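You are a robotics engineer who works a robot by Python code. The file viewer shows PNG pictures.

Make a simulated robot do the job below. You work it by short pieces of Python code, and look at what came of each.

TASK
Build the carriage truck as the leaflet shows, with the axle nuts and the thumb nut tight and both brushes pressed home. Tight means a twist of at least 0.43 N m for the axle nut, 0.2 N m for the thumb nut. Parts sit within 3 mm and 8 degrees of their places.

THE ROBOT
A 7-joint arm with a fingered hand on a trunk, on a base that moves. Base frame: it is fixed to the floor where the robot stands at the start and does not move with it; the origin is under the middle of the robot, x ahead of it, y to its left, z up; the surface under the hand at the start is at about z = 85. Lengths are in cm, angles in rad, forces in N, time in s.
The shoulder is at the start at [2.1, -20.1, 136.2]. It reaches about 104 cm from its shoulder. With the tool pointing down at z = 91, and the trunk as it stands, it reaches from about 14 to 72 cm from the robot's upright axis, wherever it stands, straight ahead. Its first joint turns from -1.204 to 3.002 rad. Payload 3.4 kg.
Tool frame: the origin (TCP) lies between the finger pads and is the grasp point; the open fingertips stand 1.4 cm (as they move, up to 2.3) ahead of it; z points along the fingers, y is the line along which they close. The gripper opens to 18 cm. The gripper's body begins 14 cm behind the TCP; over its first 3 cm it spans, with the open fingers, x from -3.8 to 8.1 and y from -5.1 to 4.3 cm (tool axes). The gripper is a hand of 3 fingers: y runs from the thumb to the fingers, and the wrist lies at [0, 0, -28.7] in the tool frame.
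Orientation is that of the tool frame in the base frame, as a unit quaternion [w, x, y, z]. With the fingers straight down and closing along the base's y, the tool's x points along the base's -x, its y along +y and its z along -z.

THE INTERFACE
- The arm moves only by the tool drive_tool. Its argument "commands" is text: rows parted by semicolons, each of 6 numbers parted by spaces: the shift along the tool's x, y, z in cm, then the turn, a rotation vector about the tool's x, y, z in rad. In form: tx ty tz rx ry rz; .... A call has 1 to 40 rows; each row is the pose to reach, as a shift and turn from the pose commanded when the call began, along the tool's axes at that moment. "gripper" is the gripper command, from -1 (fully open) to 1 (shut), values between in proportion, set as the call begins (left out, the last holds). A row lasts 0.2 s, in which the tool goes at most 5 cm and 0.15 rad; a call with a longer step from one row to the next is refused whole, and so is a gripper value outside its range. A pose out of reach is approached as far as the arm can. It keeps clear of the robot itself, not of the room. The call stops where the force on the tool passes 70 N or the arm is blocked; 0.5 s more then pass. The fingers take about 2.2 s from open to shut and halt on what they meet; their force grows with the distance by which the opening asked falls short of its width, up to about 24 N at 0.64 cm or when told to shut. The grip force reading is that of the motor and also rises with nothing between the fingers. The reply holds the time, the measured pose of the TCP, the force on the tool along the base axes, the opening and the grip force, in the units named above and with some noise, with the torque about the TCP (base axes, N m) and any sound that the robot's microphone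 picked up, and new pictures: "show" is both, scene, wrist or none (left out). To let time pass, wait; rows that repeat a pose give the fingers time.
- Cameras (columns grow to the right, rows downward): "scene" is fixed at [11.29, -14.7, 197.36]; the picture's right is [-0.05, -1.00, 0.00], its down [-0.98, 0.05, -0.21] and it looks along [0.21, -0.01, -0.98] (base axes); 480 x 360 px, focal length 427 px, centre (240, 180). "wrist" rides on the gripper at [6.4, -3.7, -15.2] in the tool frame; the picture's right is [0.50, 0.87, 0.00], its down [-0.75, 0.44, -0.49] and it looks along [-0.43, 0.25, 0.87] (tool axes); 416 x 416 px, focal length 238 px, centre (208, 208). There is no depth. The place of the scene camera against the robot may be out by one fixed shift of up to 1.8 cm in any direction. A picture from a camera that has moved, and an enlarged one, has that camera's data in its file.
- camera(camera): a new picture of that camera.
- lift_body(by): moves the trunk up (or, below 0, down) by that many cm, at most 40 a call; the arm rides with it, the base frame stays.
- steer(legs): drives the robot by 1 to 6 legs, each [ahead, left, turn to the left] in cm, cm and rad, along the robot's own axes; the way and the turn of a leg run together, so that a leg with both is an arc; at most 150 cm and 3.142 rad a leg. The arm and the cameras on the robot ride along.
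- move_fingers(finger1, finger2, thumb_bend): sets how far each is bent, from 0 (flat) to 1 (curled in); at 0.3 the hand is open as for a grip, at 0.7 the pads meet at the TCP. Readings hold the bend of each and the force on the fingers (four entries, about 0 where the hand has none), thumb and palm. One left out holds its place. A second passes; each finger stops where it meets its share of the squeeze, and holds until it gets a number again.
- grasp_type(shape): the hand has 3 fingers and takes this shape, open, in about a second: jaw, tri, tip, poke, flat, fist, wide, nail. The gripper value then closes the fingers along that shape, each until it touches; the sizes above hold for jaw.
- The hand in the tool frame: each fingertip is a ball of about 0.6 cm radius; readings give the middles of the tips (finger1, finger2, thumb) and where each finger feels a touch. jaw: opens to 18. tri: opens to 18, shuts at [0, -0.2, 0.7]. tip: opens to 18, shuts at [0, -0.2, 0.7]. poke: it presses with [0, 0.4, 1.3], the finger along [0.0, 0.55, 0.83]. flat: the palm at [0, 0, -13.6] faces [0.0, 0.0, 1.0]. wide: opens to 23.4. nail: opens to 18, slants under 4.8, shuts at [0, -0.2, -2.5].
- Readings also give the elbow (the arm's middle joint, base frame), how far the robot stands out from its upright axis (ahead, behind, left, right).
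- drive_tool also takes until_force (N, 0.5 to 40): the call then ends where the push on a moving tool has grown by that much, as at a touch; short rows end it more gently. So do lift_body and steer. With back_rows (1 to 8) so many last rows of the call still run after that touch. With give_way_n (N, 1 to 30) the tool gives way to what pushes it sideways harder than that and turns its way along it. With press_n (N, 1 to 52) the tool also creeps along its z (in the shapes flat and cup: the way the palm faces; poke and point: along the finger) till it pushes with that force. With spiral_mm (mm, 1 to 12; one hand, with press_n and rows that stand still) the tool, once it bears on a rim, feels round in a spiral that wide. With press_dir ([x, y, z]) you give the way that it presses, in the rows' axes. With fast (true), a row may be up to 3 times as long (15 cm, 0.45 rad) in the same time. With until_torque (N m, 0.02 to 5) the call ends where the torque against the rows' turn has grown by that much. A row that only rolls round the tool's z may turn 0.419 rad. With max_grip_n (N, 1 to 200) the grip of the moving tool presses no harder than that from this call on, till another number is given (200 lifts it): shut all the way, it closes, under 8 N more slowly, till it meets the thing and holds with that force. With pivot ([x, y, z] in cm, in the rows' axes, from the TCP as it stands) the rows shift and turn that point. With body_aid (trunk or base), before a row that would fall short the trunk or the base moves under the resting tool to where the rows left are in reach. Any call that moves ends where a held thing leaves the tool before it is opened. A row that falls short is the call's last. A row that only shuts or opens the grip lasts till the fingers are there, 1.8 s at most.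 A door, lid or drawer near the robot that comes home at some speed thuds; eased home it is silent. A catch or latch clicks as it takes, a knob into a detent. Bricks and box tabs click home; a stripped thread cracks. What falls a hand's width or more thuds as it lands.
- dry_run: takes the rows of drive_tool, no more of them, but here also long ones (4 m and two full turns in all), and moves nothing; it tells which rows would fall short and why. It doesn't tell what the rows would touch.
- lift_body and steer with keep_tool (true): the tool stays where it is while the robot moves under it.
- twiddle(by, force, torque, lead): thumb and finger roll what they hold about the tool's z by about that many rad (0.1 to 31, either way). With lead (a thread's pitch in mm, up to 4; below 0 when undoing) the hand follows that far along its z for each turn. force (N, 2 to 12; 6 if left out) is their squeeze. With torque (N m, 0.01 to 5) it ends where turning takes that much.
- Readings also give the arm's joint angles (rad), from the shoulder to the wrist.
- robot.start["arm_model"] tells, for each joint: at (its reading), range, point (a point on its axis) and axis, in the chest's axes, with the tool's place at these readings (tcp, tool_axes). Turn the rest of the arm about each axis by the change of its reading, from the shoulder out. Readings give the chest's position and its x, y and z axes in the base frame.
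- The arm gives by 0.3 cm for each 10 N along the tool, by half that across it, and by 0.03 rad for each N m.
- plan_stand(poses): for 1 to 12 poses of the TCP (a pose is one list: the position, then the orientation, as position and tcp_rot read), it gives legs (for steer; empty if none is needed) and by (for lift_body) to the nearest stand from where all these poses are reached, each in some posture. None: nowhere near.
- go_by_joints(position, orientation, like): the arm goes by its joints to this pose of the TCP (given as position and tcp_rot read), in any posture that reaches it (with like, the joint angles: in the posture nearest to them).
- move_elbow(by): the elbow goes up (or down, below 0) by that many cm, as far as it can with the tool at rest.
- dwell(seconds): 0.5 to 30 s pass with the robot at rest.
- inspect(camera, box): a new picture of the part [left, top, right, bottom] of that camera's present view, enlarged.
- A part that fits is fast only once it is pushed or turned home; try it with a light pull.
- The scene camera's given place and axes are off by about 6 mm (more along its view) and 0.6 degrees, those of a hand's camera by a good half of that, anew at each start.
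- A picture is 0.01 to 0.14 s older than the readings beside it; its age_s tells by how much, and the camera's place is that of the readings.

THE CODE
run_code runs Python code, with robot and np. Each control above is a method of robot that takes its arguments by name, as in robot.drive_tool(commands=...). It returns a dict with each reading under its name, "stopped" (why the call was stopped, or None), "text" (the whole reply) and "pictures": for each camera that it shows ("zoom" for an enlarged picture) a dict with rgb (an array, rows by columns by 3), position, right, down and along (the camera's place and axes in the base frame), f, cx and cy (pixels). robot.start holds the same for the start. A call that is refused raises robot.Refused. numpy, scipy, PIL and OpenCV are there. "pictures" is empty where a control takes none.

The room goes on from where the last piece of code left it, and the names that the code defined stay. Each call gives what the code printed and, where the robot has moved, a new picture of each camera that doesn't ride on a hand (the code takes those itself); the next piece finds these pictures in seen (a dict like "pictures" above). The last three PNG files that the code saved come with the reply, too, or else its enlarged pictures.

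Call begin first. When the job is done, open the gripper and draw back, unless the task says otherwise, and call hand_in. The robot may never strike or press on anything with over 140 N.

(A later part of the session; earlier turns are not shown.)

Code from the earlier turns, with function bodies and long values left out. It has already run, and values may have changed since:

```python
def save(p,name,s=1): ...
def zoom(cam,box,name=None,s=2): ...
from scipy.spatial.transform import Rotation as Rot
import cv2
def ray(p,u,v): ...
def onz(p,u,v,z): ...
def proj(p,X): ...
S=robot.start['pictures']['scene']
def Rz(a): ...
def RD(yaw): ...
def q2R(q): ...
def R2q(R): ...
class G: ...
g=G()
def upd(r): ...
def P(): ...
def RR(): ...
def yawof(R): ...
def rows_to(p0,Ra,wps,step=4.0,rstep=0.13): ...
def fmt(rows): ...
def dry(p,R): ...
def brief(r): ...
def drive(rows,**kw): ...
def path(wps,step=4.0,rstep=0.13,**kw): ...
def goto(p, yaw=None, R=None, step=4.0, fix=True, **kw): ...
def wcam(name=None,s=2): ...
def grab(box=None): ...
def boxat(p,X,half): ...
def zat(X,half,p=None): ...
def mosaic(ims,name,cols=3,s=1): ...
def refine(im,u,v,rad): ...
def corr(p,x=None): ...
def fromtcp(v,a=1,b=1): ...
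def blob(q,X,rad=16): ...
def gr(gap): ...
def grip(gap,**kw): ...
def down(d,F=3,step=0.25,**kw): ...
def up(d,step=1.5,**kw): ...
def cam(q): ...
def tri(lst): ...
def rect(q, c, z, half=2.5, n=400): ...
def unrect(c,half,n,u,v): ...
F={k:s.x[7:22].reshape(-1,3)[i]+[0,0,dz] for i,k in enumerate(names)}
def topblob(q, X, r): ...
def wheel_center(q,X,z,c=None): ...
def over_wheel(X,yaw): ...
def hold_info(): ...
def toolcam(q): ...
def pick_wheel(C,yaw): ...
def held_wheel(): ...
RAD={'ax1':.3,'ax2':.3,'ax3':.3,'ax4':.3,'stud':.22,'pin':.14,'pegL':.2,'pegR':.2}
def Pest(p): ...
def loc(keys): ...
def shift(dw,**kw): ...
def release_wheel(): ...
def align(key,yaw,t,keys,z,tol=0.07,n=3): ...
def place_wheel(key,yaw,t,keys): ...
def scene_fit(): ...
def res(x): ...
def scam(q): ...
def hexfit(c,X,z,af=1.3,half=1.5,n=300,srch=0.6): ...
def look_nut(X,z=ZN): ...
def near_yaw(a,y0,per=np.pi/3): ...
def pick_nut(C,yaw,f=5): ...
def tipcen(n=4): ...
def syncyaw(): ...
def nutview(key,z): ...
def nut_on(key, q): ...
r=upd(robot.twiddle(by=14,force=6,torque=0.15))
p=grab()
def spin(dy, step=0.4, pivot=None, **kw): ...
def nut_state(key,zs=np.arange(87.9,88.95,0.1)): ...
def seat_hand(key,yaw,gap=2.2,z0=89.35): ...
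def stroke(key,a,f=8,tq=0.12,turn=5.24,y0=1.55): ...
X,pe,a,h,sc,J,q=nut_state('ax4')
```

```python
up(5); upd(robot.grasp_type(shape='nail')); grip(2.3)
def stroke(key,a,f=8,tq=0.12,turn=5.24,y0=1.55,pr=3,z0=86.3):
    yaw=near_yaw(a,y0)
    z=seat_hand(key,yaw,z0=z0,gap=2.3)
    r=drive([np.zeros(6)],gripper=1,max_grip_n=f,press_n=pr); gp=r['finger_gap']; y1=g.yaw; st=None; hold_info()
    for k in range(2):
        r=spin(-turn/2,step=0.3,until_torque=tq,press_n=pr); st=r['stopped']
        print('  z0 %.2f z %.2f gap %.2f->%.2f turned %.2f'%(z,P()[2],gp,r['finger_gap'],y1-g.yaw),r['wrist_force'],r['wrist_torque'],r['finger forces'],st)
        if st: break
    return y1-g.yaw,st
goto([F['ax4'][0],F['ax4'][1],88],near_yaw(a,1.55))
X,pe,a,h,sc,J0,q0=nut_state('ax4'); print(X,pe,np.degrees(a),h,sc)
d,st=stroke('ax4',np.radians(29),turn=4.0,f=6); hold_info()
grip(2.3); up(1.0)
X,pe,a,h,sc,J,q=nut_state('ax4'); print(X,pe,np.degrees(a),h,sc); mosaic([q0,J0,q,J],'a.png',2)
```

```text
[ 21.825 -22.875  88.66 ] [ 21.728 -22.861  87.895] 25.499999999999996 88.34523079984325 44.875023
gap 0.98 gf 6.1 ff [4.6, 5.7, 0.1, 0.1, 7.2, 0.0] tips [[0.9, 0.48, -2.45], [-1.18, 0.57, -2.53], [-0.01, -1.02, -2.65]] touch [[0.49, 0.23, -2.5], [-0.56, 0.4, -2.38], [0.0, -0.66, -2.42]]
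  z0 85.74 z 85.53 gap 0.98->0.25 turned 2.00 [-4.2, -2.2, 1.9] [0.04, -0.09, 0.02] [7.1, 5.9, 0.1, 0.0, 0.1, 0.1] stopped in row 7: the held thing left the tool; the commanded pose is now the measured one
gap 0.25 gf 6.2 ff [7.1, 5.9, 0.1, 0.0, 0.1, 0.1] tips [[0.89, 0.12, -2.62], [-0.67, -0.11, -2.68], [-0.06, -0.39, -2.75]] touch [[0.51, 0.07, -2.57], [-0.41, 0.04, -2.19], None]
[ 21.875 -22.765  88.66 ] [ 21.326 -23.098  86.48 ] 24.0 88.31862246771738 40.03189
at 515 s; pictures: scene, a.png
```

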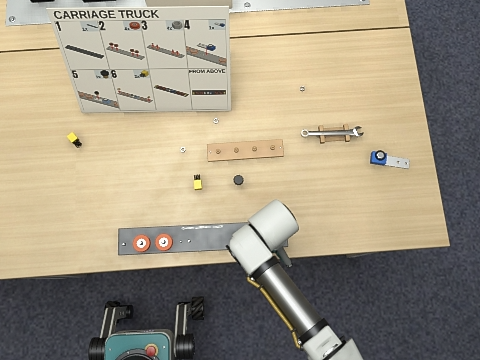

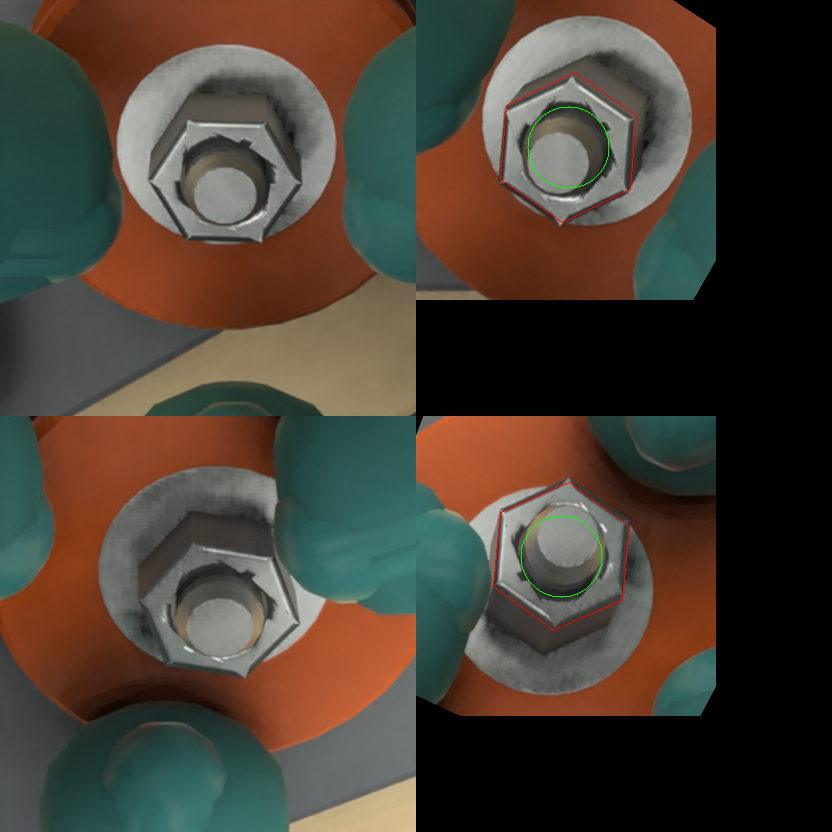

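```python
up(6); goto([30,-14,94],0.3); goto([47,-2,92],0.3,gripper=gr(2.4))
goto([47,-2,87.3],0.3)
C,a,J=look_nut([47,-2]); yaw=near_yaw(a,0.52); print(yaw)
goto([C[0],C[1],85.2],yaw)
C2,a2,J2=look_nut(C); print(Pest(grab())); mosaic([J,J2,zat(C2,45)],'a.png')
```

```text
nut [47.095 -1.844 85.5  ] normal 55.5 score 113.41321
0.4450589592585543
nut [47.1  -1.96 85.5 ] normal 54.0 score 98.784615
[47.157 -1.934 85.244]
at 527 s; pictures: scene, a.png
```

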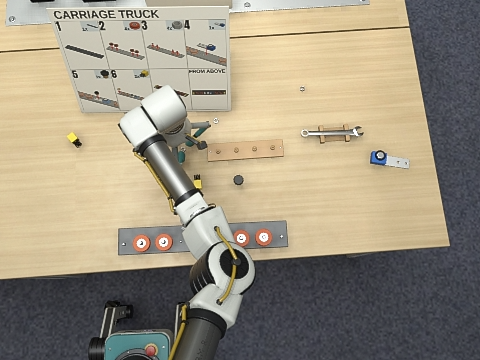

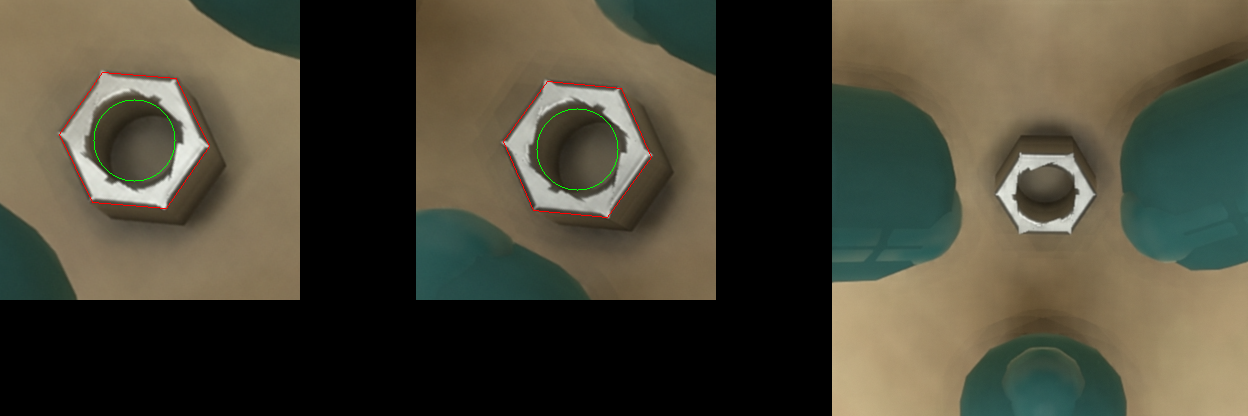

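```python
pick_nut(C2,yaw)
def nut_in_hand(n=4):
    T=[]
    for i in range(n):
        r=upd(robot.dwell(seconds=0.5)); tt=r.get('touch')
        if tt is None or any(x is None for x in tt): print('touch missing',tt); continue
        T.append(tt)
    T=np.mean(T,0); N=np.array([[.866,.5],[-.866,.5],[0,-1]]); b=(T[:,:2]*N).sum(1)
    x=np.linalg.lstsq(np.c_[N,np.ones(3)],b,rcond=None)[0]; print('touch mean',T.round(2).tolist(),'centre',x); return x[:2]
def draw_nut(t,zt=-2.15):
    p=grab(); q=zat(P()+[0,0,2],30,p); I=q['rgb'].copy(); tc=toolcam(q)
    for zz,col in ((zt,(255,0,0)),(zt+0.65,(0,255,0))):
        pp=np.array([proj(tc,[t[0]+0.75*np.cos(k*np.pi/3),t[1]+0.75*np.sin(k*np.pi/3),zz]) for k in range(6)]); cv2.polylines(I,[pp.round().astype(np.int32)],True,col,1)
    pp=np.array([proj(tc,[t[0]+0.42*np.cos(k),t[1]+0.42*np.sin(k),zt]) for k in np.arange(0,6.3,.2)]); cv2.polylines(I,[pp.round().astype(np.int32)],True,(255,255,0),1)
    return [q['rgb'],I]
goto([P()[0],P()[1],91],yaw,step=2,fix=False)
goto([21.7,8.8,91],1.2,step=2,fix=False); hold_info()
t=nut_in_hand(); mosaic(draw_nut(t),'a.png',2,1.3)
```

```text
t 529.2 pos [47.14, -1.9, 83.35] yaw 0.454 F [0.3, -0.4, -0.5] T [-0.01, -0.01, 0.0] gap 2.46 gf 0.1 stop None
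t 530.7 pos [47.1, -1.92, 83.35] yaw 0.454 F [-0.8, 0.8, 3.7] T [-0.01, -0.04, -0.03] gap 0.97 gf 4.8 stop None
gap 0.97 gf 4.8 ff [3.6, 3.4, 0.1, 0.0, 3.4, 0.0] tips [[0.92, 0.5, -2.63], [-0.93, 0.59, -2.67], [0.0, -0.81, -2.65]] touch [[0.62, 0.25, -2.12], [-0.6, 0.36, -2.14], [0.07, -0.73, -2.24]]
t 532.2 pos [47.19, -1.89, 87.18] yaw 0.454 F [-0.7, -0.6, 0.6] T [-0.03, 0.0, 0.01] gap 0.92 gf 4.4 stop None
gap 0.92 gf 4.4 ff [2.9, 3.1, 0.1, 0.1, 2.4, 0.0] tips [[0.92, 0.5, -2.63], [-0.93, 0.59, -2.67], [-0.01, -0.97, -2.7]] touch [[0.61, 0.24, -2.03], [-0.48, 0.31, -2.0], [0.11, -0.72, -2.04]]
gap 0.86 gf 4.5 ff [2.9, 2.9, 0.1, 0.0, 3.3, 0.0] tips [[0.95, 0.47, -2.52], [-0.91, 0.51, -2.47], [-0.01, -0.97, -2.7]] touch [[0.59, 0.28, -2.02], [-0.57, 0.32, -2.03], [0.1, -0.74, -2.03]]
touch mean [[0.66, 0.06, -1.99], [-0.51, 0.34, -1.98], [0.22, -0.72, -2.04]] centre [-0.006 -0.077  0.645]
at 539 s; pictures: scene, a.png
```

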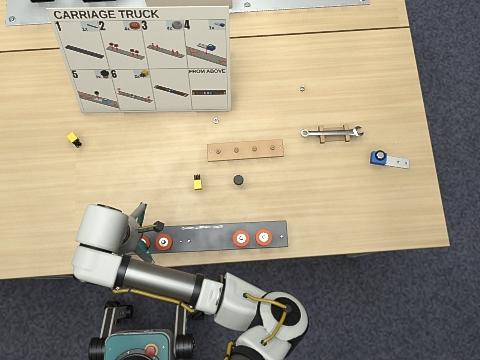

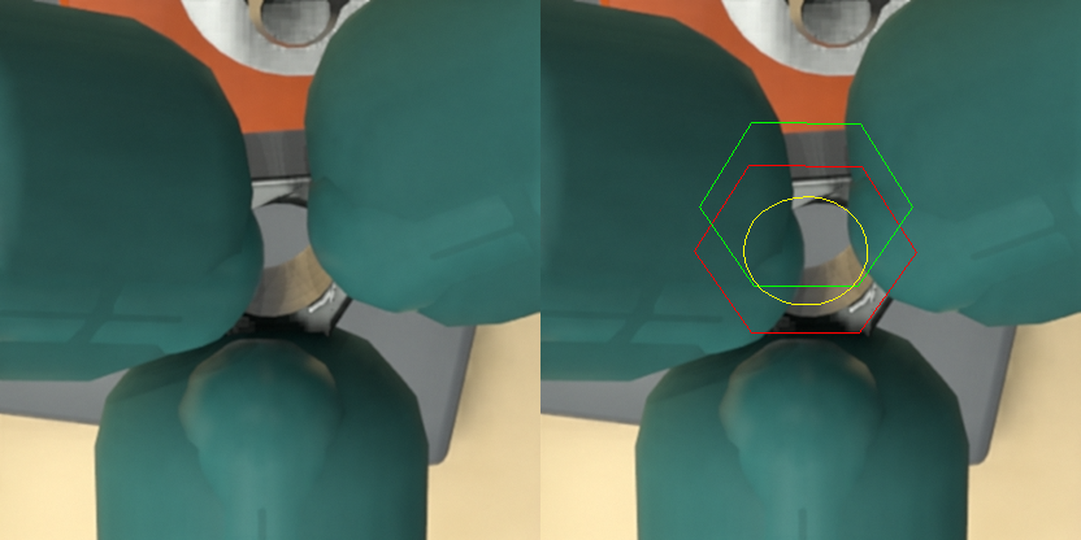

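```python
def set_nut(key,yaw,t,keys):
    pats=align(key,yaw,t,keys,87.6,tol=0.06,n=4)
    r=down(1.3,2.5,0.05); brief(r)
    r=drive([np.zeros(6)]*5,press_n=2.5); brief(r); hold_info()
    mosaic(draw_nut(t)+pats[:1],'a.png',3,1.3)
t=nut_in_hand()
set_nut('ax1',1.2,t,['pin','stud'])
```

```text
touch mean [[0.69, 0.15, -1.89], [-0.6, 0.25, -1.99], [0.1, -0.71, -2.02]] centre [ 0.017 -0.031  0.676]
Traceback (most recent call last):
  File "code54", line 7, in <module>
    set_nut('ax1',1.2,t,['pin','stud'])
    ~~~~~~~^^^^^^^^^^^^^^^^^^^^^^^^^^^^
  File "code54", line 2, in set_nut
    pats=align(key,yaw,t,keys,87.6,tol=0.06,n=4)
  File "code31", line 5, in align
    pe,o,pats=loc(keys); e=(tgt-pe-np.median(o,0))[:2]; print('err',e)
              ~~~^^^^^^
  File "code28", line 10, in loc
    out=np.array(out); print('offsets',out[:,:2].round(2).tolist(),'Pest',Pest(p))
                                       ~~~^^^^^^
IndexError: too many indices for array: array is 1-dimensional, but 2 were indexed
at 545 s; pictures: scene
```

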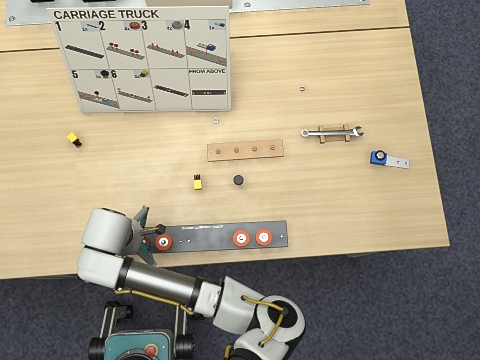

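```python
hold_info()
def loc(keys):
    p=grab(); out=[];pats=[]
    for k in keys:
        u,v=proj(cam(p),F[k])
        if not(15<u<401 and 15<v<401): continue
        q=zat(F[k],35,p); X,J=topblob(q,F[k],RAD[k]); pats.append(J)
        if np.linalg.norm(F[k]-X)<0.22: out.append(F[k]-X)
    if not out: print('no reference'); out=[np.zeros(3)]
    out=np.array(out); print('offsets',out[:,:2].round(2).tolist(),'Pest',Pest(p))
    return Pest(p),out,pats
t=np.array([0.0,-0.05])
set_nut('ax1',1.2,t,['ax2'])
```

```text
gap 0.9 gf 4.7 ff [2.7, 3.0, 0.0, 0.0, 2.8, 0.0] tips [[0.94, 0.49, -2.54], [-0.9, 0.5, -2.46], [0.01, -0.8, -2.67]] touch [[0.7, -0.11, -2.05], [-0.46, 0.45, -1.96], [0.0, -0.64, -2.02]]
offsets [[-0.06, 0.02]] Pest [21.614  8.681 87.641]
err [0.095 0.098]
no reference
offsets [[0.0, 0.0]] Pest [21.682  8.918 87.7  ]
err [-0.029 -0.124]
offsets [[0.01, 0.03]] Pest [21.537  8.743 87.71 ]
err [0.111 0.026]
offsets [[-0.02, -0.09]] Pest [21.667  8.858 87.715]
err [0.002 0.021]
t 555.3 pos [21.66, 8.89, 86.68] yaw 1.198 F [-0.4, 2.4, 0.9] T [-0.05, -0.03, 0.01] gap 0.56 gf 4.5 stop stopped in row 22: the force on the tool changed by as much as was asked; the commanded pose now lies on the row's line, as far along as the tool got
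t 556.6 pos [21.75, 8.97, 86.77] yaw 1.197 F [-0.2, 4.4, 2.3] T [-0.09, -0.04, -0.01] gap 0.33 gf 5.1 stop None
gap 0.33 gf 5.1 ff [0.0, 4.5, 0.1, 0.0, 0.0, 0.0] tips [[0.43, 0.29, -2.55], [-0.79, 0.52, -2.46], [0.02, -0.47, -2.74]] touch [None, [-0.36, 0.35, -1.99], None]
at 557 s; pictures: scene, a.png
```

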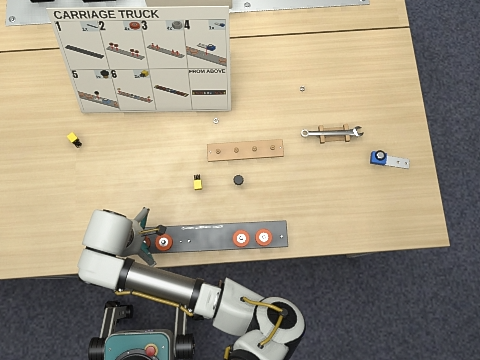

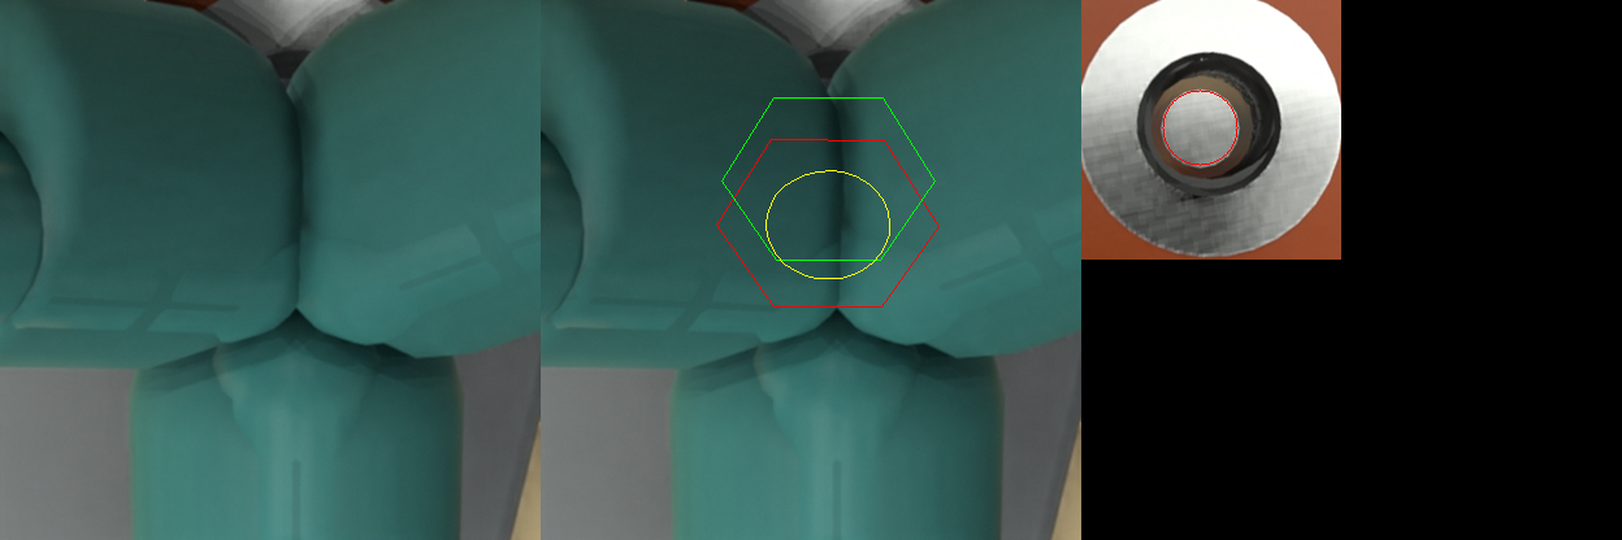

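```python
grip(2.3); up(1.5)
X,pe,a,h,sc,J,q=nut_state('ax1'); print(X,pe,np.degrees(a),h,sc); mosaic([q,J,wcam()],'a.png')
```

```text
[21.665  8.791 88.662] [21.697  8.69  88.075] 39.0 88.80393321640649 93.87649
at 560 s; pictures: scene, a.png
```

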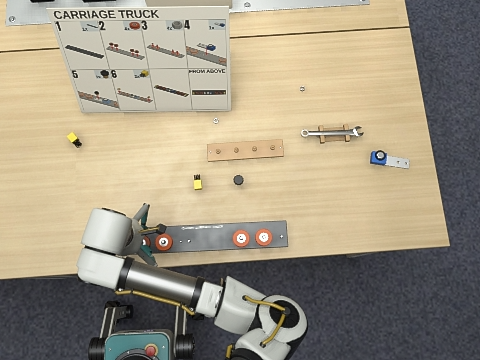

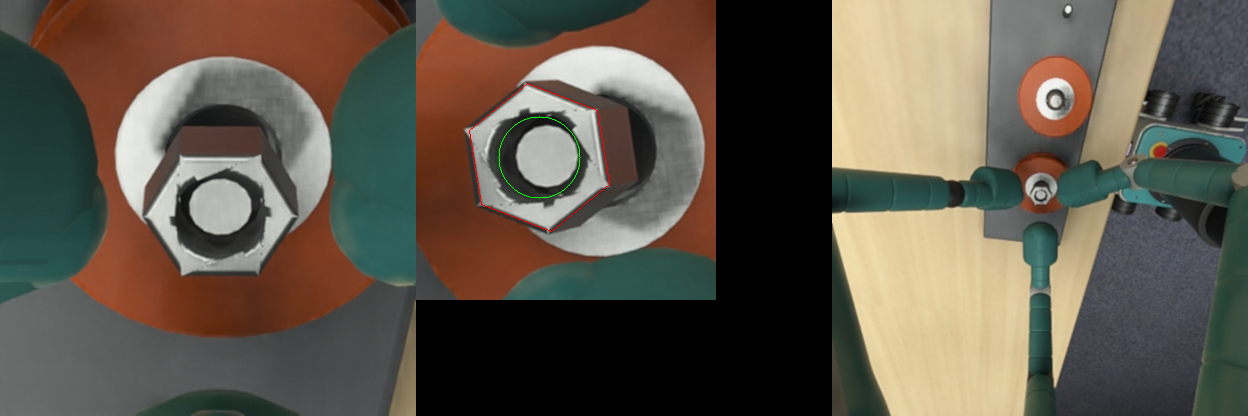

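```python
def stroke(key,a,f=5,tq=0.1,turn=4.19,y0=1.55,pr=1.5,z=86.0):
    yaw=near_yaw(a,y0)
    if abs(yaw-g.yaw)>0.3:
        if P()[2]<86.4: shift([0,0,86.5-P()[2]])
        d=yaw-g.yaw
        for k in range(2): spin(d/2)
    goto([F[key][0],F[key][1],86.5],yaw,gripper=gr(2.3))
    pe=Pest(grab()); e=F[key][:2]-pe[:2]
    r=shift([e[0],e[1],z-pe[2]])
    r=drive([np.zeros(6)],gripper=1,max_grip_n=f); gp=r['finger_gap']; y1=g.yaw; st=None; z0=P()[2]
    kw={'press_n':pr} if pr else {}
    for k in range(2):
        r=spin(-turn/2,step=0.3,until_torque=tq,**kw); st=r['stopped']
        print('  z0 %.2f z %.2f gap %.2f->%.2f turned %.2f'%(z0,P()[2],gp,r['finger_gap'],y1-g.yaw),r['position'],r['wrist_force'],r['wrist_torque'],r['finger forces'],st)
        if st or r['finger_gap']<0.7: break
    grip(2.3); up(0.8)
    X,pe,a2,h,sc,J,q=nut_state(key); print('  nut angle %.1f (was %.1f, hand turned %.1f) height %.2f score %.0f'%(np.degrees(a2),np.degrees(a),np.degrees(y1-g.yaw),h,sc),X[:2]-F[key][:2])
    return a2,h,J,q
a,h,J,q=stroke('ax1',a,turn=3.84); mosaic([q,J],'a.png')
```

```text
z0 85.84 z 85.92 gap 1.01->0.97 turned 1.92 [21.72, 8.77, 85.92] [1.6, 0.9, 0.8] [0.0, 0.03, -0.01] [4.6, 5.1, 0.0, 0.1, 4.4, 0.0] None
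  z0 85.84 z 85.67 gap 1.01->1.01 turned 3.85 [21.69, 8.67, 85.67] [3.0, 0.5, 1.6] [-0.01, 0.04, 0.0] [5.2, 3.3, 0.1, 0.0, 6.2, 0.0] None
  nut angle 3.0 (was 39.0, hand turned 220.4) height 88.71 score 48 [ 0.025 -0.005]
at 571 s; pictures: scene, a.png
```

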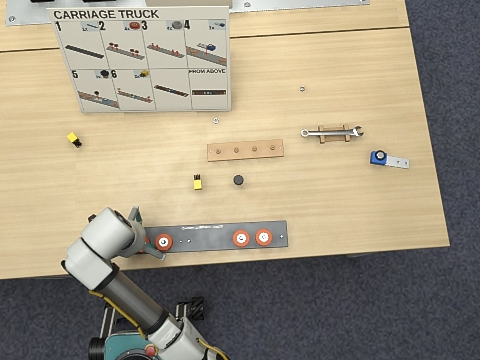

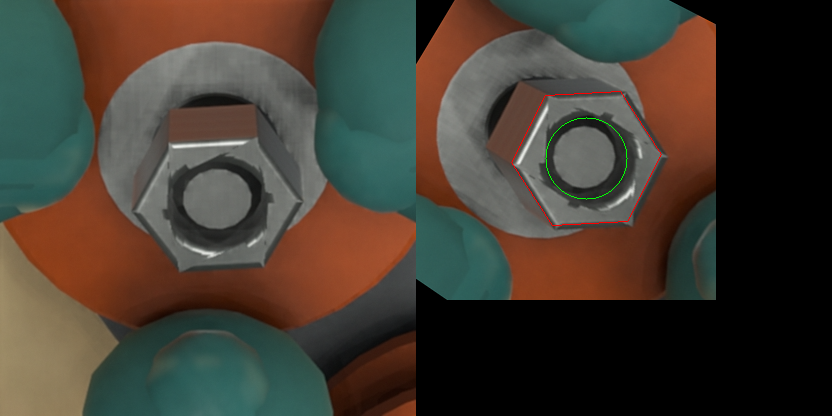

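```python
def rundown(key,a,n=6,hstop=88.36):
    ims=[]
    for i in range(n):
        y_=g.yaw
        a2,h,J,q=stroke(key,a,turn=3.67,pr=0,z=85.92,f=5); ims.append(J)
        dev=(np.degrees(a-a2)-210+30)%60-30; a=a2
        if abs(dev)>14 or h<hstop: break
    mosaic(ims,'a.png'); return a,h
a,h=rundown('ax1',a)
```

```text
z0 85.92 z 85.95 gap 0.86->0.89 turned 1.84 [21.66, 8.82, 85.95] [0.9, 0.1, -0.7] [-0.05, 0.05, -0.01] [3.3, 3.3, 0.0, 0.1, 3.5, 0.0] None
  z0 85.92 z 86.10 gap 0.86->0.85 turned 3.68 [21.73, 8.86, 86.1] [2.7, 0.4, 0.6] [0.01, 0.07, -0.02] [5.4, 4.3, 0.0, 0.0, 3.3, 0.0] None
  nut angle 39.0 (was 3.0, hand turned 210.6) height 88.64 score 41 [ 0.035 -0.045]
  z0 85.83 z 85.99 gap 0.96->0.93 turned 1.84 [21.8, 8.82, 85.99] [0.6, 0.0, 0.4] [0.01, 0.0, 0.03] [3.3, 4.1, 0.1, 0.0, 4.1, 0.0] None
  z0 85.83 z 85.77 gap 0.96->0.90 turned 3.67 [21.64, 8.74, 85.77] [2.2, -0.9, -0.7] [0.0, 0.02, 0.01] [4.9, 3.7, 0.0, 0.0, 3.3, 0.1] None
  nut angle 13.5 (was 39.0, hand turned 210.5) height 88.62 score 47 [ 0.065 -0.005]
  z0 85.77 z 85.77 gap 1.02->1.00 turned 1.85 [21.6, 8.87, 85.77] [3.2, 2.0, -0.1] [-0.06, 0.05, 0.03] [3.3, 5.1, 0.0, 0.0, 3.3, 0.0] None
  z0 85.77 z 85.67 gap 1.02->0.97 turned 3.68 [21.73, 8.71, 85.67] [3.0, 0.9, -0.7] [-0.05, 0.03, 0.03] [4.8, 4.5, 0.1, 0.0, 3.6, 0.0] None
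  nut angle 46.5 (was 13.5, hand turned 210.7) height 88.52 score 38 [0.065 0.126]
  z0 86.02 z 86.06 gap 0.97->1.00 turned 1.83 [21.83, 8.82, 86.06] [-2.3, 1.1, 3.0] [-0.04, -0.05, -0.01] [3.7, 1.8, 0.1, 0.1, 4.5, 0.0] None
  z0 86.02 z 86.12 gap 0.97->1.00 turned 3.67 [21.77, 8.65, 86.12] [-1.6, -0.9, 2.5] [0.02, 0.01, 0.0] [2.8, 3.3, 0.1, 0.0, 4.8, 0.0] None
  nut angle 16.5 (was 46.5, hand turned 210.4) height 88.48 score 36 [0.035 0.035]
  z0 85.81 z 86.00 gap 1.01->1.01 turned 1.84 [21.68, 8.87, 86.0] [1.3, -0.6, 3.2] [-0.01, 0.01, 0.04] [3.8, 4.0, 0.0, 0.0, 4.7, 0.1] None
  z0 85.81 z 86.10 gap 1.01->0.87 turned 3.68 [21.83, 8.82, 86.1] [3.0, 0.3, 2.1] [-0.02, 0.09, 0.01] [4.3, 4.4, 0.0, 0.0, 3.1, 0.0] None
  nut angle 46.5 (was 16.5, hand turned 210.7) height 87.98 score 34 [-0.206 -0.286]
at 641 s; pictures: scene, a.png
```

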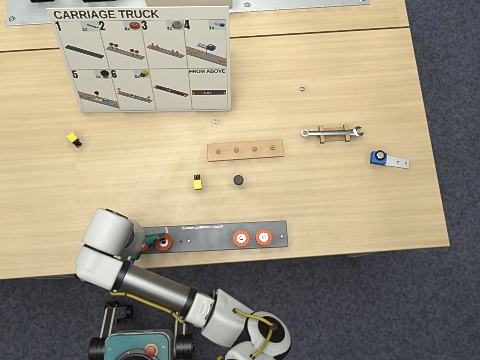

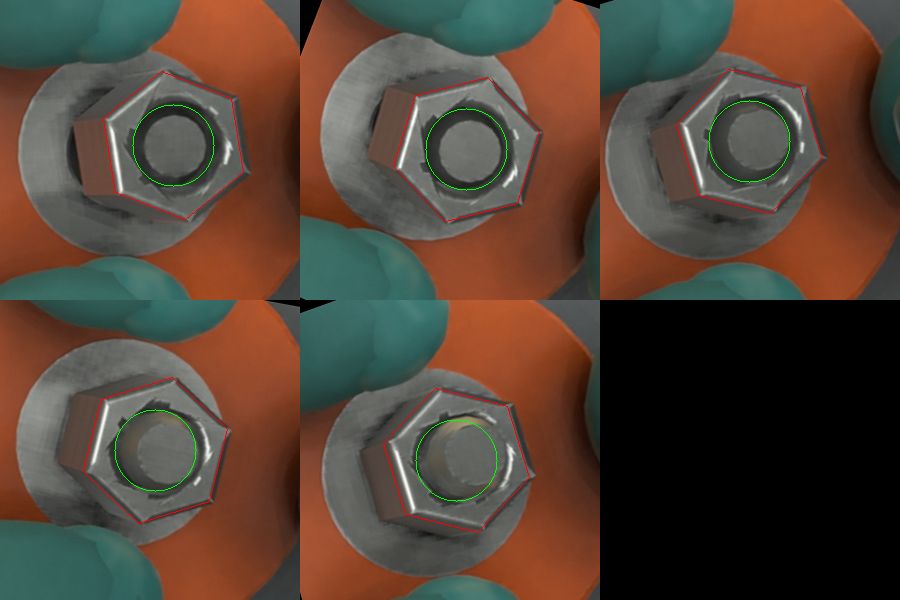

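```python
a,h,J,q=stroke('ax1',a,turn=1.57,pr=0,z=85.85,f=5,tq=0.08,y0=0.5); mosaic([q,J],'a.png')
```

```text
z0 85.81 z 85.85 gap 0.95->0.93 turned 0.79 [21.63, 8.78, 85.85] [-0.5, -2.3, 0.2] [0.06, -0.03, 0.0] [3.4, 3.2, 0.1, 0.0, 5.8, 0.0] None
  z0 85.81 z 85.85 gap 0.95->0.99 turned 1.57 [21.79, 8.75, 85.85] [-1.3, -1.0, 0.2] [0.03, -0.03, 0.04] [2.8, 3.4, 0.1, 0.1, 4.2, 0.0] None
  nut angle 19.5 (was 46.5, hand turned 90.0) height 88.50 score 34 [-0.005  0.196]
at 652 s; pictures: scene, a.png
```

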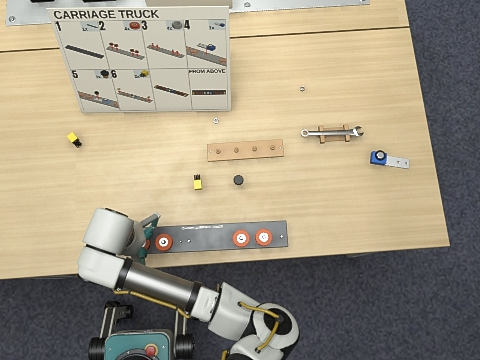

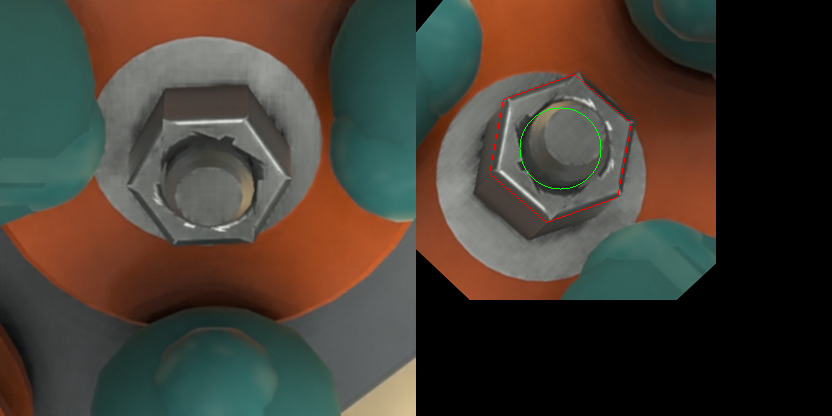

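```python
def seat_strokes(key,a,n=4):
    ims=[]
    for i in range(n):
        a2,h,J,q=stroke(key,a,turn=1.57,pr=0,z=85.85,f=5,tq=0.08,y0=0.5); ims.append(q)
        dev=(np.degrees(a-a2)-90+30)%60-30; a=a2; print('dev',dev)
        if abs(dev)>9: break
    mosaic(ims,'a.png'); return a
a=seat_strokes('ax1',a)
```

```text
z0 85.81 z 85.79 gap 1.07->1.03 turned 0.78 [21.78, 8.66, 85.79] [-0.4, 0.8, 0.2] [-0.02, 0.01, 0.0] [3.4, 2.6, 0.1, 0.0, 2.8, 0.0] None
  z0 85.81 z 85.85 gap 1.07->1.01 turned 1.57 [21.76, 8.72, 85.85] [-1.2, -1.2, 0.3] [0.05, -0.05, 0.06] [4.0, 2.4, 0.0, 0.1, 4.3, 0.1] None
  nut angle 6.0 (was 19.5, hand turned 90.0) height 88.37 score 62 [-0.126  0.025]
dev -16.5
at 662 s; pictures: scene, a.png
```

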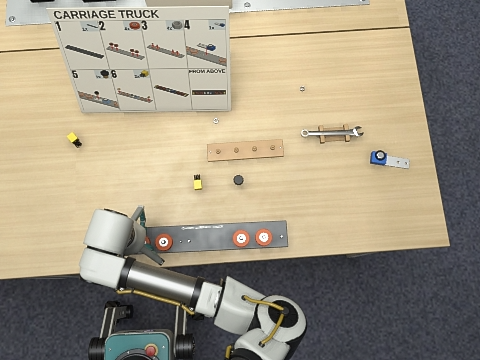

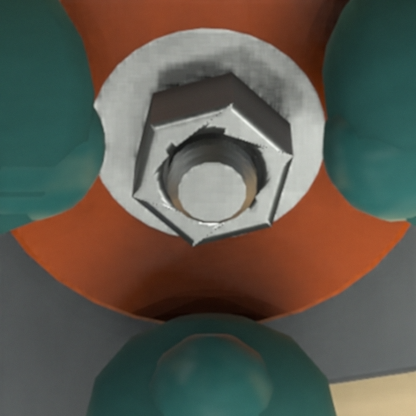

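```python
up(8); goto([30,5,105],0)
Rt=Rot.from_rotvec([1.35,0,0]).as_matrix()@RD(-1.57)
for yw in (0,-1.57,1.57):
  for rv in ([1.35,0,0],[0,-1.35,0]):
    Rt=Rot.from_rotvec(rv).as_matrix()@RD(yw); print(yw,rv,dry([36,12,112],Rt)[:200])
```

```text
0 [1.35, 0, 0] every row is in reach
fingertips at the last pose, as now bent (base frame): [[34.6, 9.9, 113.4], [37.6, 9.8, 113.4], [36.1, 9.3, 110.7]]
0 [0, -1.35, 0] every row is in reach
fingertips at the last pose, as now bent (base frame): [[33.4, 13.0, 111.0], [34.0, 13.0, 114.0], [33.7, 10.3, 112.5]]
-1.57 [1.35, 0, 0] every row is in reach
fingertips at the last pose, as now bent (base frame): [[37.0, 10.1, 114.0], [37.0, 9.3, 111.0], [34.3, 9.8, 112.5]]
-1.57 [0, -1.35, 0] every row is in reach
fingertips at the last pose, as now bent (base frame): [[33.9, 13.6, 113.3], [33.8, 10.6, 113.4], [33.4, 12.1, 110.7]]
1.57 [1.35, 0, 0] every row is in reach
fingertips at the last pose, as now bent (base frame): [[35.2, 9.4, 111.0], [35.2, 10.0, 114.0], [37.9, 9.7, 112.5]]
1.57 [0, -1.35, 0] every row is in reach
fingertips at the last pose, as now bent (base frame): [[33.5, 10.6, 111.6], [33.5, 13.6, 111.6], [34.1, 12.1, 114.2]]
at 666 s; pictures: scene
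```

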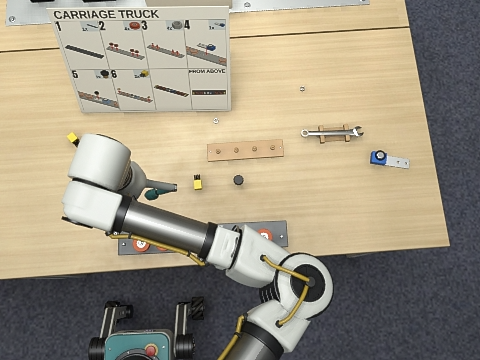

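```python
goto([32,8,114],0)
Rt=Rot.from_rotvec([1.35,0,0]).as_matrix()@RD(-1.57)
r=goto([32,12,114],R=Rt); brief(r)
uv=proj(scam(S),P()-RR()[:,2]*10); q=zoom('scene',[uv[0]-90,uv[1]-68,uv[0]+90,uv[1]+68]); c=scam(q)
I=cv2.resize(q['rgb'],None,fx=2,fy=2,interpolation=cv2.INTER_CUBIC)
for z in range(-20,3,2):
    for y in range(-10,11,2):
        u=proj(c,P()+RR()@np.array([0,y,z]))*2; cv2.circle(I,(int(u[0]),int(u[1])),3 if (y==0 or z==0) else 1,(255,0,0),-1)
save(I,'a.png')
r=goto([32,0,110],R=RD(0)); g.yaw=0; brief(r)
```

```text
t 673.1 pos [32.13, 12.04, 114.01] yaw -1.561 F [0.4, -0.6, -0.1] T [0.01, 0.01, -0.01] gap 2.2 gf 0.0 stop None
t 677.5 pos [31.96, -0.04, 109.85] yaw 0.002 F [0.1, -0.5, -0.3] T [-0.03, -0.02, 0.0] gap 2.2 gf 0.0 stop None
at 678 s; pictures: scene, a.png
```

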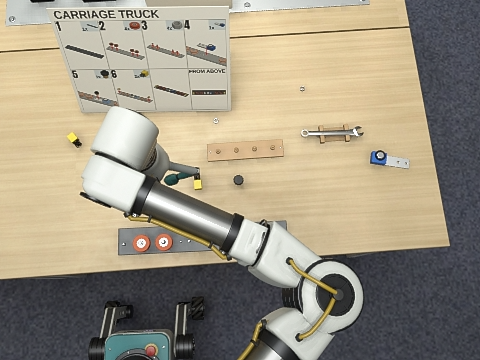

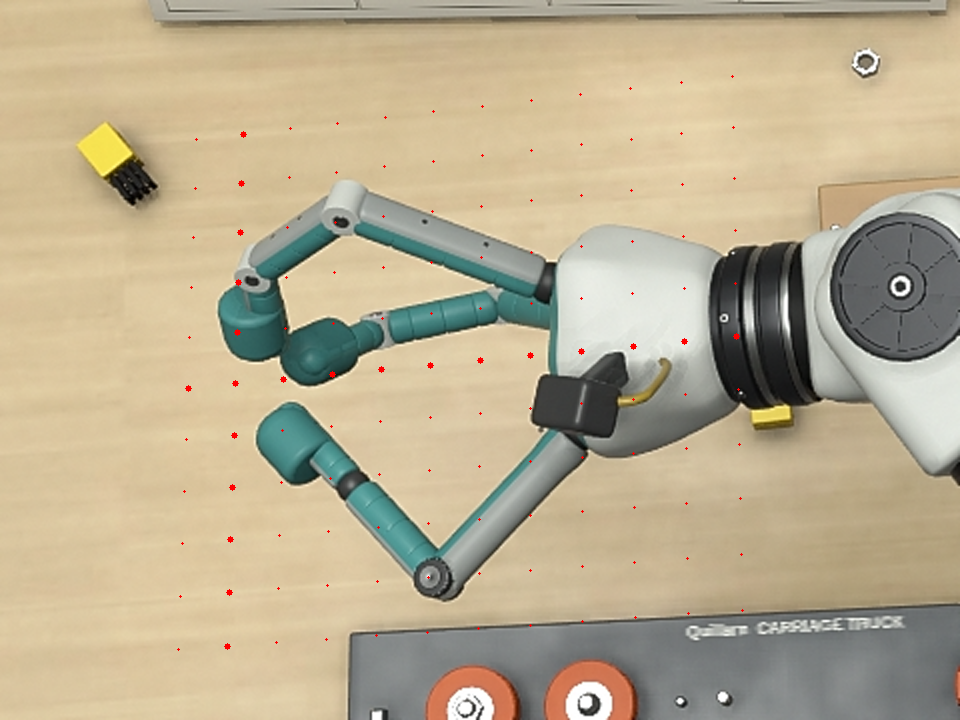

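```python
goto([30,0,104],0)
r=upd(robot.steer(legs=[[12,-27,0]])); brief(r); print(r['robot x, y, heading'],r['stands out'])
for p,y in [((55.1,-11.3,83.3),0.52),((63.7,-36.3,83.3),0),((47,-1,83.3),0.52),((40,-35,83.3),0),((21.8,-17,86),0),((21.8,3,86),0)]: print(p,dry(p,RD(y))[:250].split('\n')[0])
```

```text
t 682.2 pos [41.86, -27.2, 104.0] yaw 0.004 F [0.2, -0.9, 0.0] T [0.01, -0.01, -0.05] gap 2.2 gf 0.1 stop None
[-7.9, -6.5, -0.005] [58.1, 27.8, 24.6, 57.1]
(55.1, -11.3, 83.3) every row is in reach
(63.7, -36.3, 83.3) every row is in reach
(47, -1, 83.3) every row is in reach
(40, -35, 83.3) every row is in reach
(21.8, -17, 86) every row is in reach
(21.8, 3, 86) every row is in reach
at 682 s; pictures: scene
```

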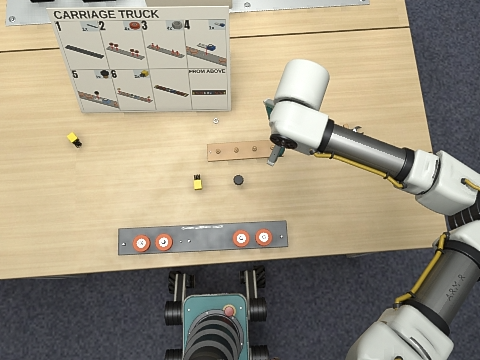

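```python
goto([63.7,-36.3,95],0.3,gripper=gr(2.4)); goto([63.7,-36.3,87.3],0.3)
C,a,J=look_nut([63.7,-36.3]); yaw=near_yaw(a,0.4); print(yaw)
goto([C[0],C[1],85.2],yaw)
C2,a2,J2=look_nut(C); print(Pest(grab())); mosaic([J,J2,zat(C2,45)],'a.png')
```

```text
nut [ 64.086 -36.275  85.5  ] normal 24.0 score 125.25281
-0.1047197551196597
nut [ 64.091 -36.28   85.5  ] normal 24.0 score 85.13976
[ 64.013 -36.167  85.265]
at 693 s; pictures: scene, a.png
```

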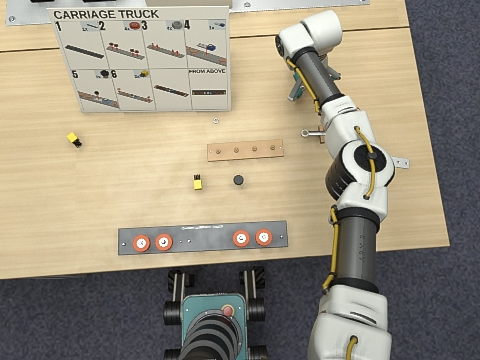

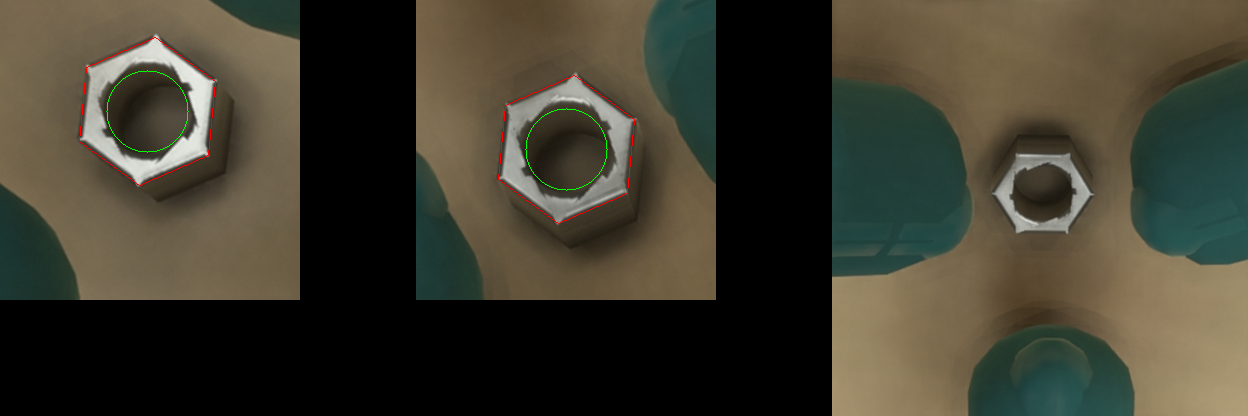

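```python
def pick_nut(C,yaw,f=5):
    pe=Pest(grab()); e=C[:2]-pe[:2]
    shift([e[0],e[1],83.55-pe[2]])
    r=drive([np.zeros(6)]*8,press_n=4); brief(r)
    r=drive([np.zeros(6)],gripper=1,max_grip_n=f,press_n=4); brief(r); hold_info(); g.zg=P()[2]
    r=up(4,0.8); brief(r); hold_info()
pick_nut(C2,yaw)
print(dry([21.7,3,91],RD(0.52)))
if g.last['finger_gap']>0.8:
    goto([P()[0],P()[1],90],yaw,step=2,fix=False)
    goto([21.7,3,90],0.52,step=2.5,fix=False); hold_info()
    t=nut_in_hand(2); mosaic(draw_nut(t),'a.png',2,1.3)
```

```text
t 696.2 pos [64.21, -36.33, 83.3] yaw -0.106 F [-0.3, -0.6, 4.9] T [-0.07, -0.02, -0.03] gap 2.37 gf 0.0 stop None
t 697.5 pos [64.29, -36.21, 83.17] yaw -0.104 F [-0.3, -0.2, 2.0] T [-0.01, 0.0, 0.0] gap 1.14 gf 5.1 stop None
gap 1.14 gf 5.1 ff [3.9, 3.7, 0.1, 0.1, 5.5, 0.1] tips [[1.06, 0.63, -2.48], [-0.94, 0.49, -2.49], [-0.05, -1.1, -2.58]] touch [[0.65, 0.44, -2.54], [-0.55, 0.29, -2.52], [0.05, -0.76, -2.47]]
t 699.4 pos [64.06, -36.29, 87.13] yaw -0.104 F [0.6, 0.0, -0.4] T [-0.01, 0.0, 0.01] gap 1.08 gf 4.9 stop None
gap 1.08 gf 4.9 ff [3.7, 3.3, 0.0, 0.1, 3.3, 0.0] tips [[1.06, 0.63, -2.48], [-0.94, 0.49, -2.49], [-0.05, -1.1, -2.58]] touch [[0.63, 0.32, -2.49], [-0.44, 0.33, -2.48], [-0.02, -0.66, -2.44]]
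every row is in reach
fingertips at the last pose, as now bent (base frame): [[20.7, 3.2, 93.4], [22.4, 4.0, 93.4], [22.4, 2.2, 93.5]]
STOPPED stopped in row 2: the held thing left the tool; the commanded pose is now the measured one
gap 0.0 gf 3.6 ff [0.0, 0.1, 0.1, 0.1, 0.0, 0.1] tips [[0.47, 0.31, -2.4], [-0.5, 0.18, -2.42], [0.0, -0.78, -2.44]] touch None
touch missing None
touch missing None
numpy/_core/fromnumeric.py:3860: RuntimeWarning: Mean of empty slice.
  return _methods._mean(a, axis=axis, dtype=dtype,
numpy/_core/_methods.py:144: RuntimeWarning: invalid value encountered in scalar divide
  ret = ret.dtype.type(ret / rcount)
Traceback (most recent call last):
  File "code65", line 12, in <module>
    t=nut_in_hand(2); mosaic(draw_nut(t),'a.png',2,1.3)
  File "code53", line 8, in nut_in_hand
    T=np.mean(T,0); N=np.array([[.866,.5],[-.866,.5],[0,-1]]); b=(T[:,:2]*N).sum(1)
                                                                  ~^^^^^^
IndexError: invalid index to scalar variable.
at 702 s; pictures: scene
```

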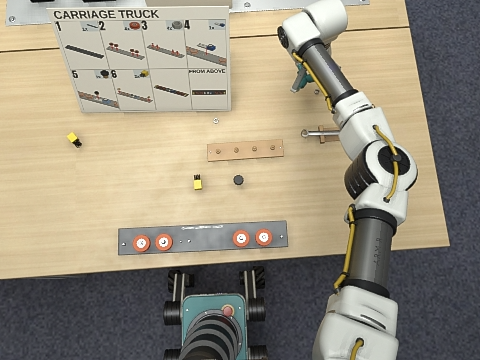

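```python
print(g.last['position'],yawof(RR())); syncyaw()
grip(2.4)
p=grab(); zs=zoom('scene',[285,65,345,110]); mosaic([p,zs],'a.png',2,1.3)
print(onz(scam(S),316,92,85.5))
```

```text
[63.81, -36.05, 90.08] -0.10798512199189689
[ 62.621 -40.037  85.5  ]
at 704 s; pictures: scene, a.png
```

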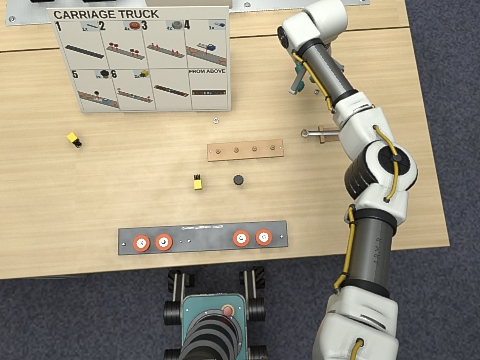

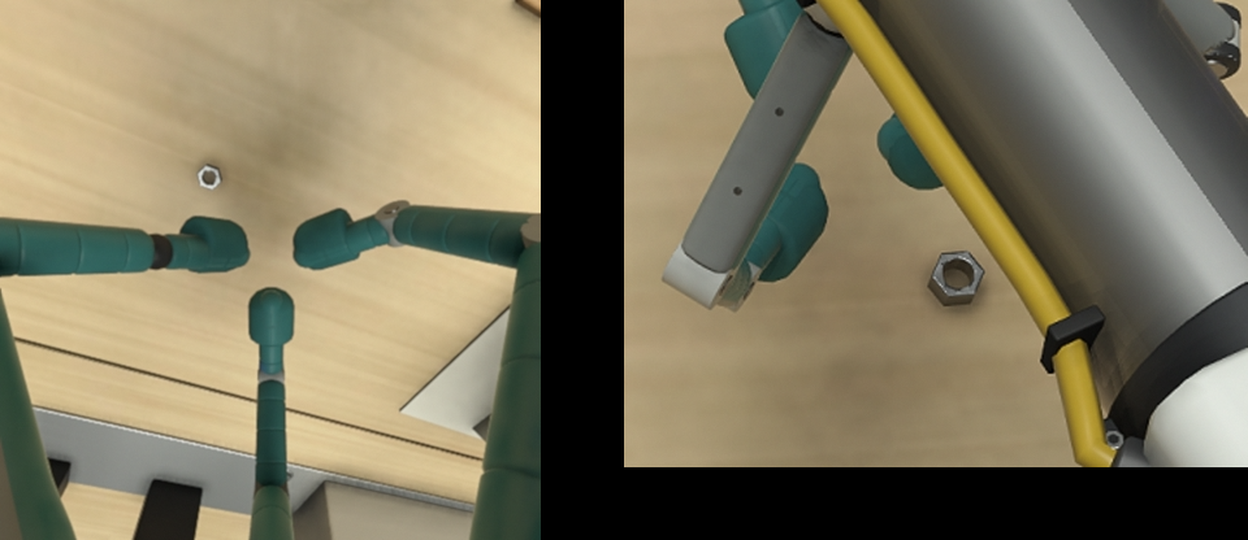

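```python
X=onz(cam(p),209/1.3,177/1.3,85.5); print(X)
goto([X[0],X[1],87.3],0.3)
C,a,J=look_nut(X); yaw=near_yaw(a,0.4); print(yaw)
goto([C[0],C[1],85.2],yaw)
C2,a2,J2=look_nut(C)
def pick_nut(C,yaw,f=5,pr=3.5):
    pe=Pest(grab()); e=C[:2]-pe[:2]
    shift([e[0],e[1],83.55-pe[2]])
    r=drive([np.zeros(6)]*8,press_n=pr); brief(r)
    r=drive([np.zeros(6)],gripper=1,max_grip_n=f,press_n=pr); brief(r); hold_info(); g.zg=P()[2]
    r=up(0.9,0.45); brief(r); hold_info()
pick_nut(C2,yaw)
goto(P()+[-4,3,0],yaw,step=1.5,fix=False); hold_info()
t=nut_in_hand(3); mosaic([J2]+draw_nut(t,-2.3),'a.png',3,1.3)
```

```text
[ 62.905 -40.548  85.5  ]
nut [ 63.02  -40.353  85.5  ] normal 3.0 score 130.3627
0.5759586531581289
nut [ 62.885 -40.267  85.5  ] normal 4.5 score 130.67094
t 710.8 pos [63.0, -40.42, 83.29] yaw 0.578 F [-0.1, 0.0, 4.9] T [-0.05, -0.04, -0.02] gap 2.41 gf 0.1 stop None
t 712.1 pos [63.21, -40.4, 83.05] yaw 0.580 F [1.2, -0.4, 2.6] T [0.0, 0.01, 0.0] gap 1.14 gf 5.3 stop None
gap 1.14 gf 5.3 ff [3.8, 4.0, 0.0, 0.0, 6.6, 0.0] tips [[0.95, 0.57, -2.52], [-0.93, 0.53, -2.57], [0.03, -1.13, -2.55]] touch [[0.56, 0.33, -2.47], [-0.53, 0.27, -2.45], [0.02, -0.8, -2.24]]
t 713.5 pos [62.98, -40.25, 83.93] yaw 0.578 F [0.4, 0.1, -0.7] T [0.02, 0.01, 0.0] gap 1.04 gf 4.8 stop None
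gap 1.04 gf 4.8 ff [3.6, 3.8, 0.0, 0.0, 3.5, 0.1] tips [[0.95, 0.57, -2.52], [-0.91, 0.55, -2.54], [0.03, -1.13, -2.55]] touch [[0.64, 0.39, -2.5], [-0.51, 0.29, -2.35], [-0.02, -0.73, -2.41]]
STOPPED stopped in row 4: the held thing left the tool; the commanded pose is now the measured one
gap 0.0 gf 4.6 ff [0.0, 0.0, 0.0, 0.0, 0.1, 0.1] tips [[0.51, 0.29, -2.48], [-0.54, 0.31, -2.39], [0.06, -0.62, -2.39]] touch None
touch missing None
touch missing None
touch missing None
Traceback (most recent call last):
  File "code67", line 14, in <module>
    t=nut_in_hand(3); mosaic([J2]+draw_nut(t,-2.3),'a.png',3,1.3)
  File "code53", line 8, in nut_in_hand
    T=np.mean(T,0); N=np.array([[.866,.5],[-.866,.5],[0,-1]]); b=(T[:,:2]*N).sum(1)
                                                                  ~^^^^^^
IndexError: invalid index to scalar variable.
at 717 s; pictures: scene, 938_zoom.png, 943_zoom.png
```

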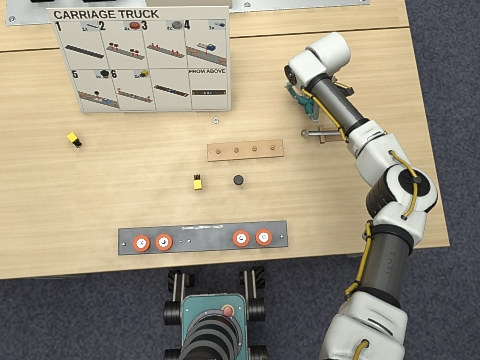

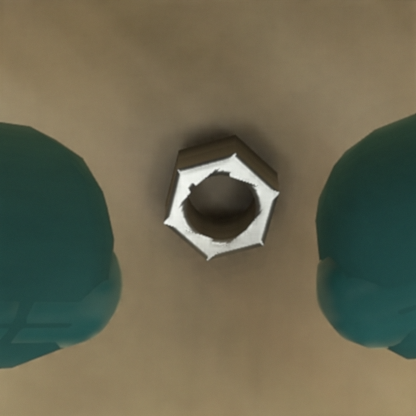

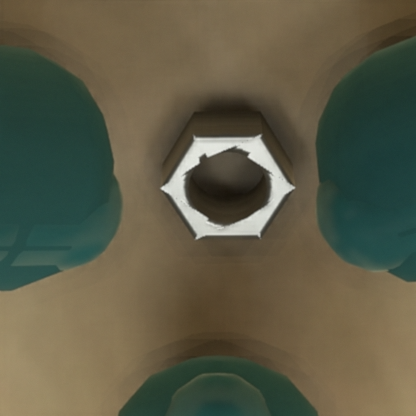

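```python
syncyaw(); up(4); grip(2.4)
p=grab(); zs=zoom('scene',[270,65,350,125]); mosaic([p,zs],'a.png',2,1.3); print(P())
```

```text
[ 59.11 -37.48  87.98]
at 720 s; pictures: scene, a.png
```

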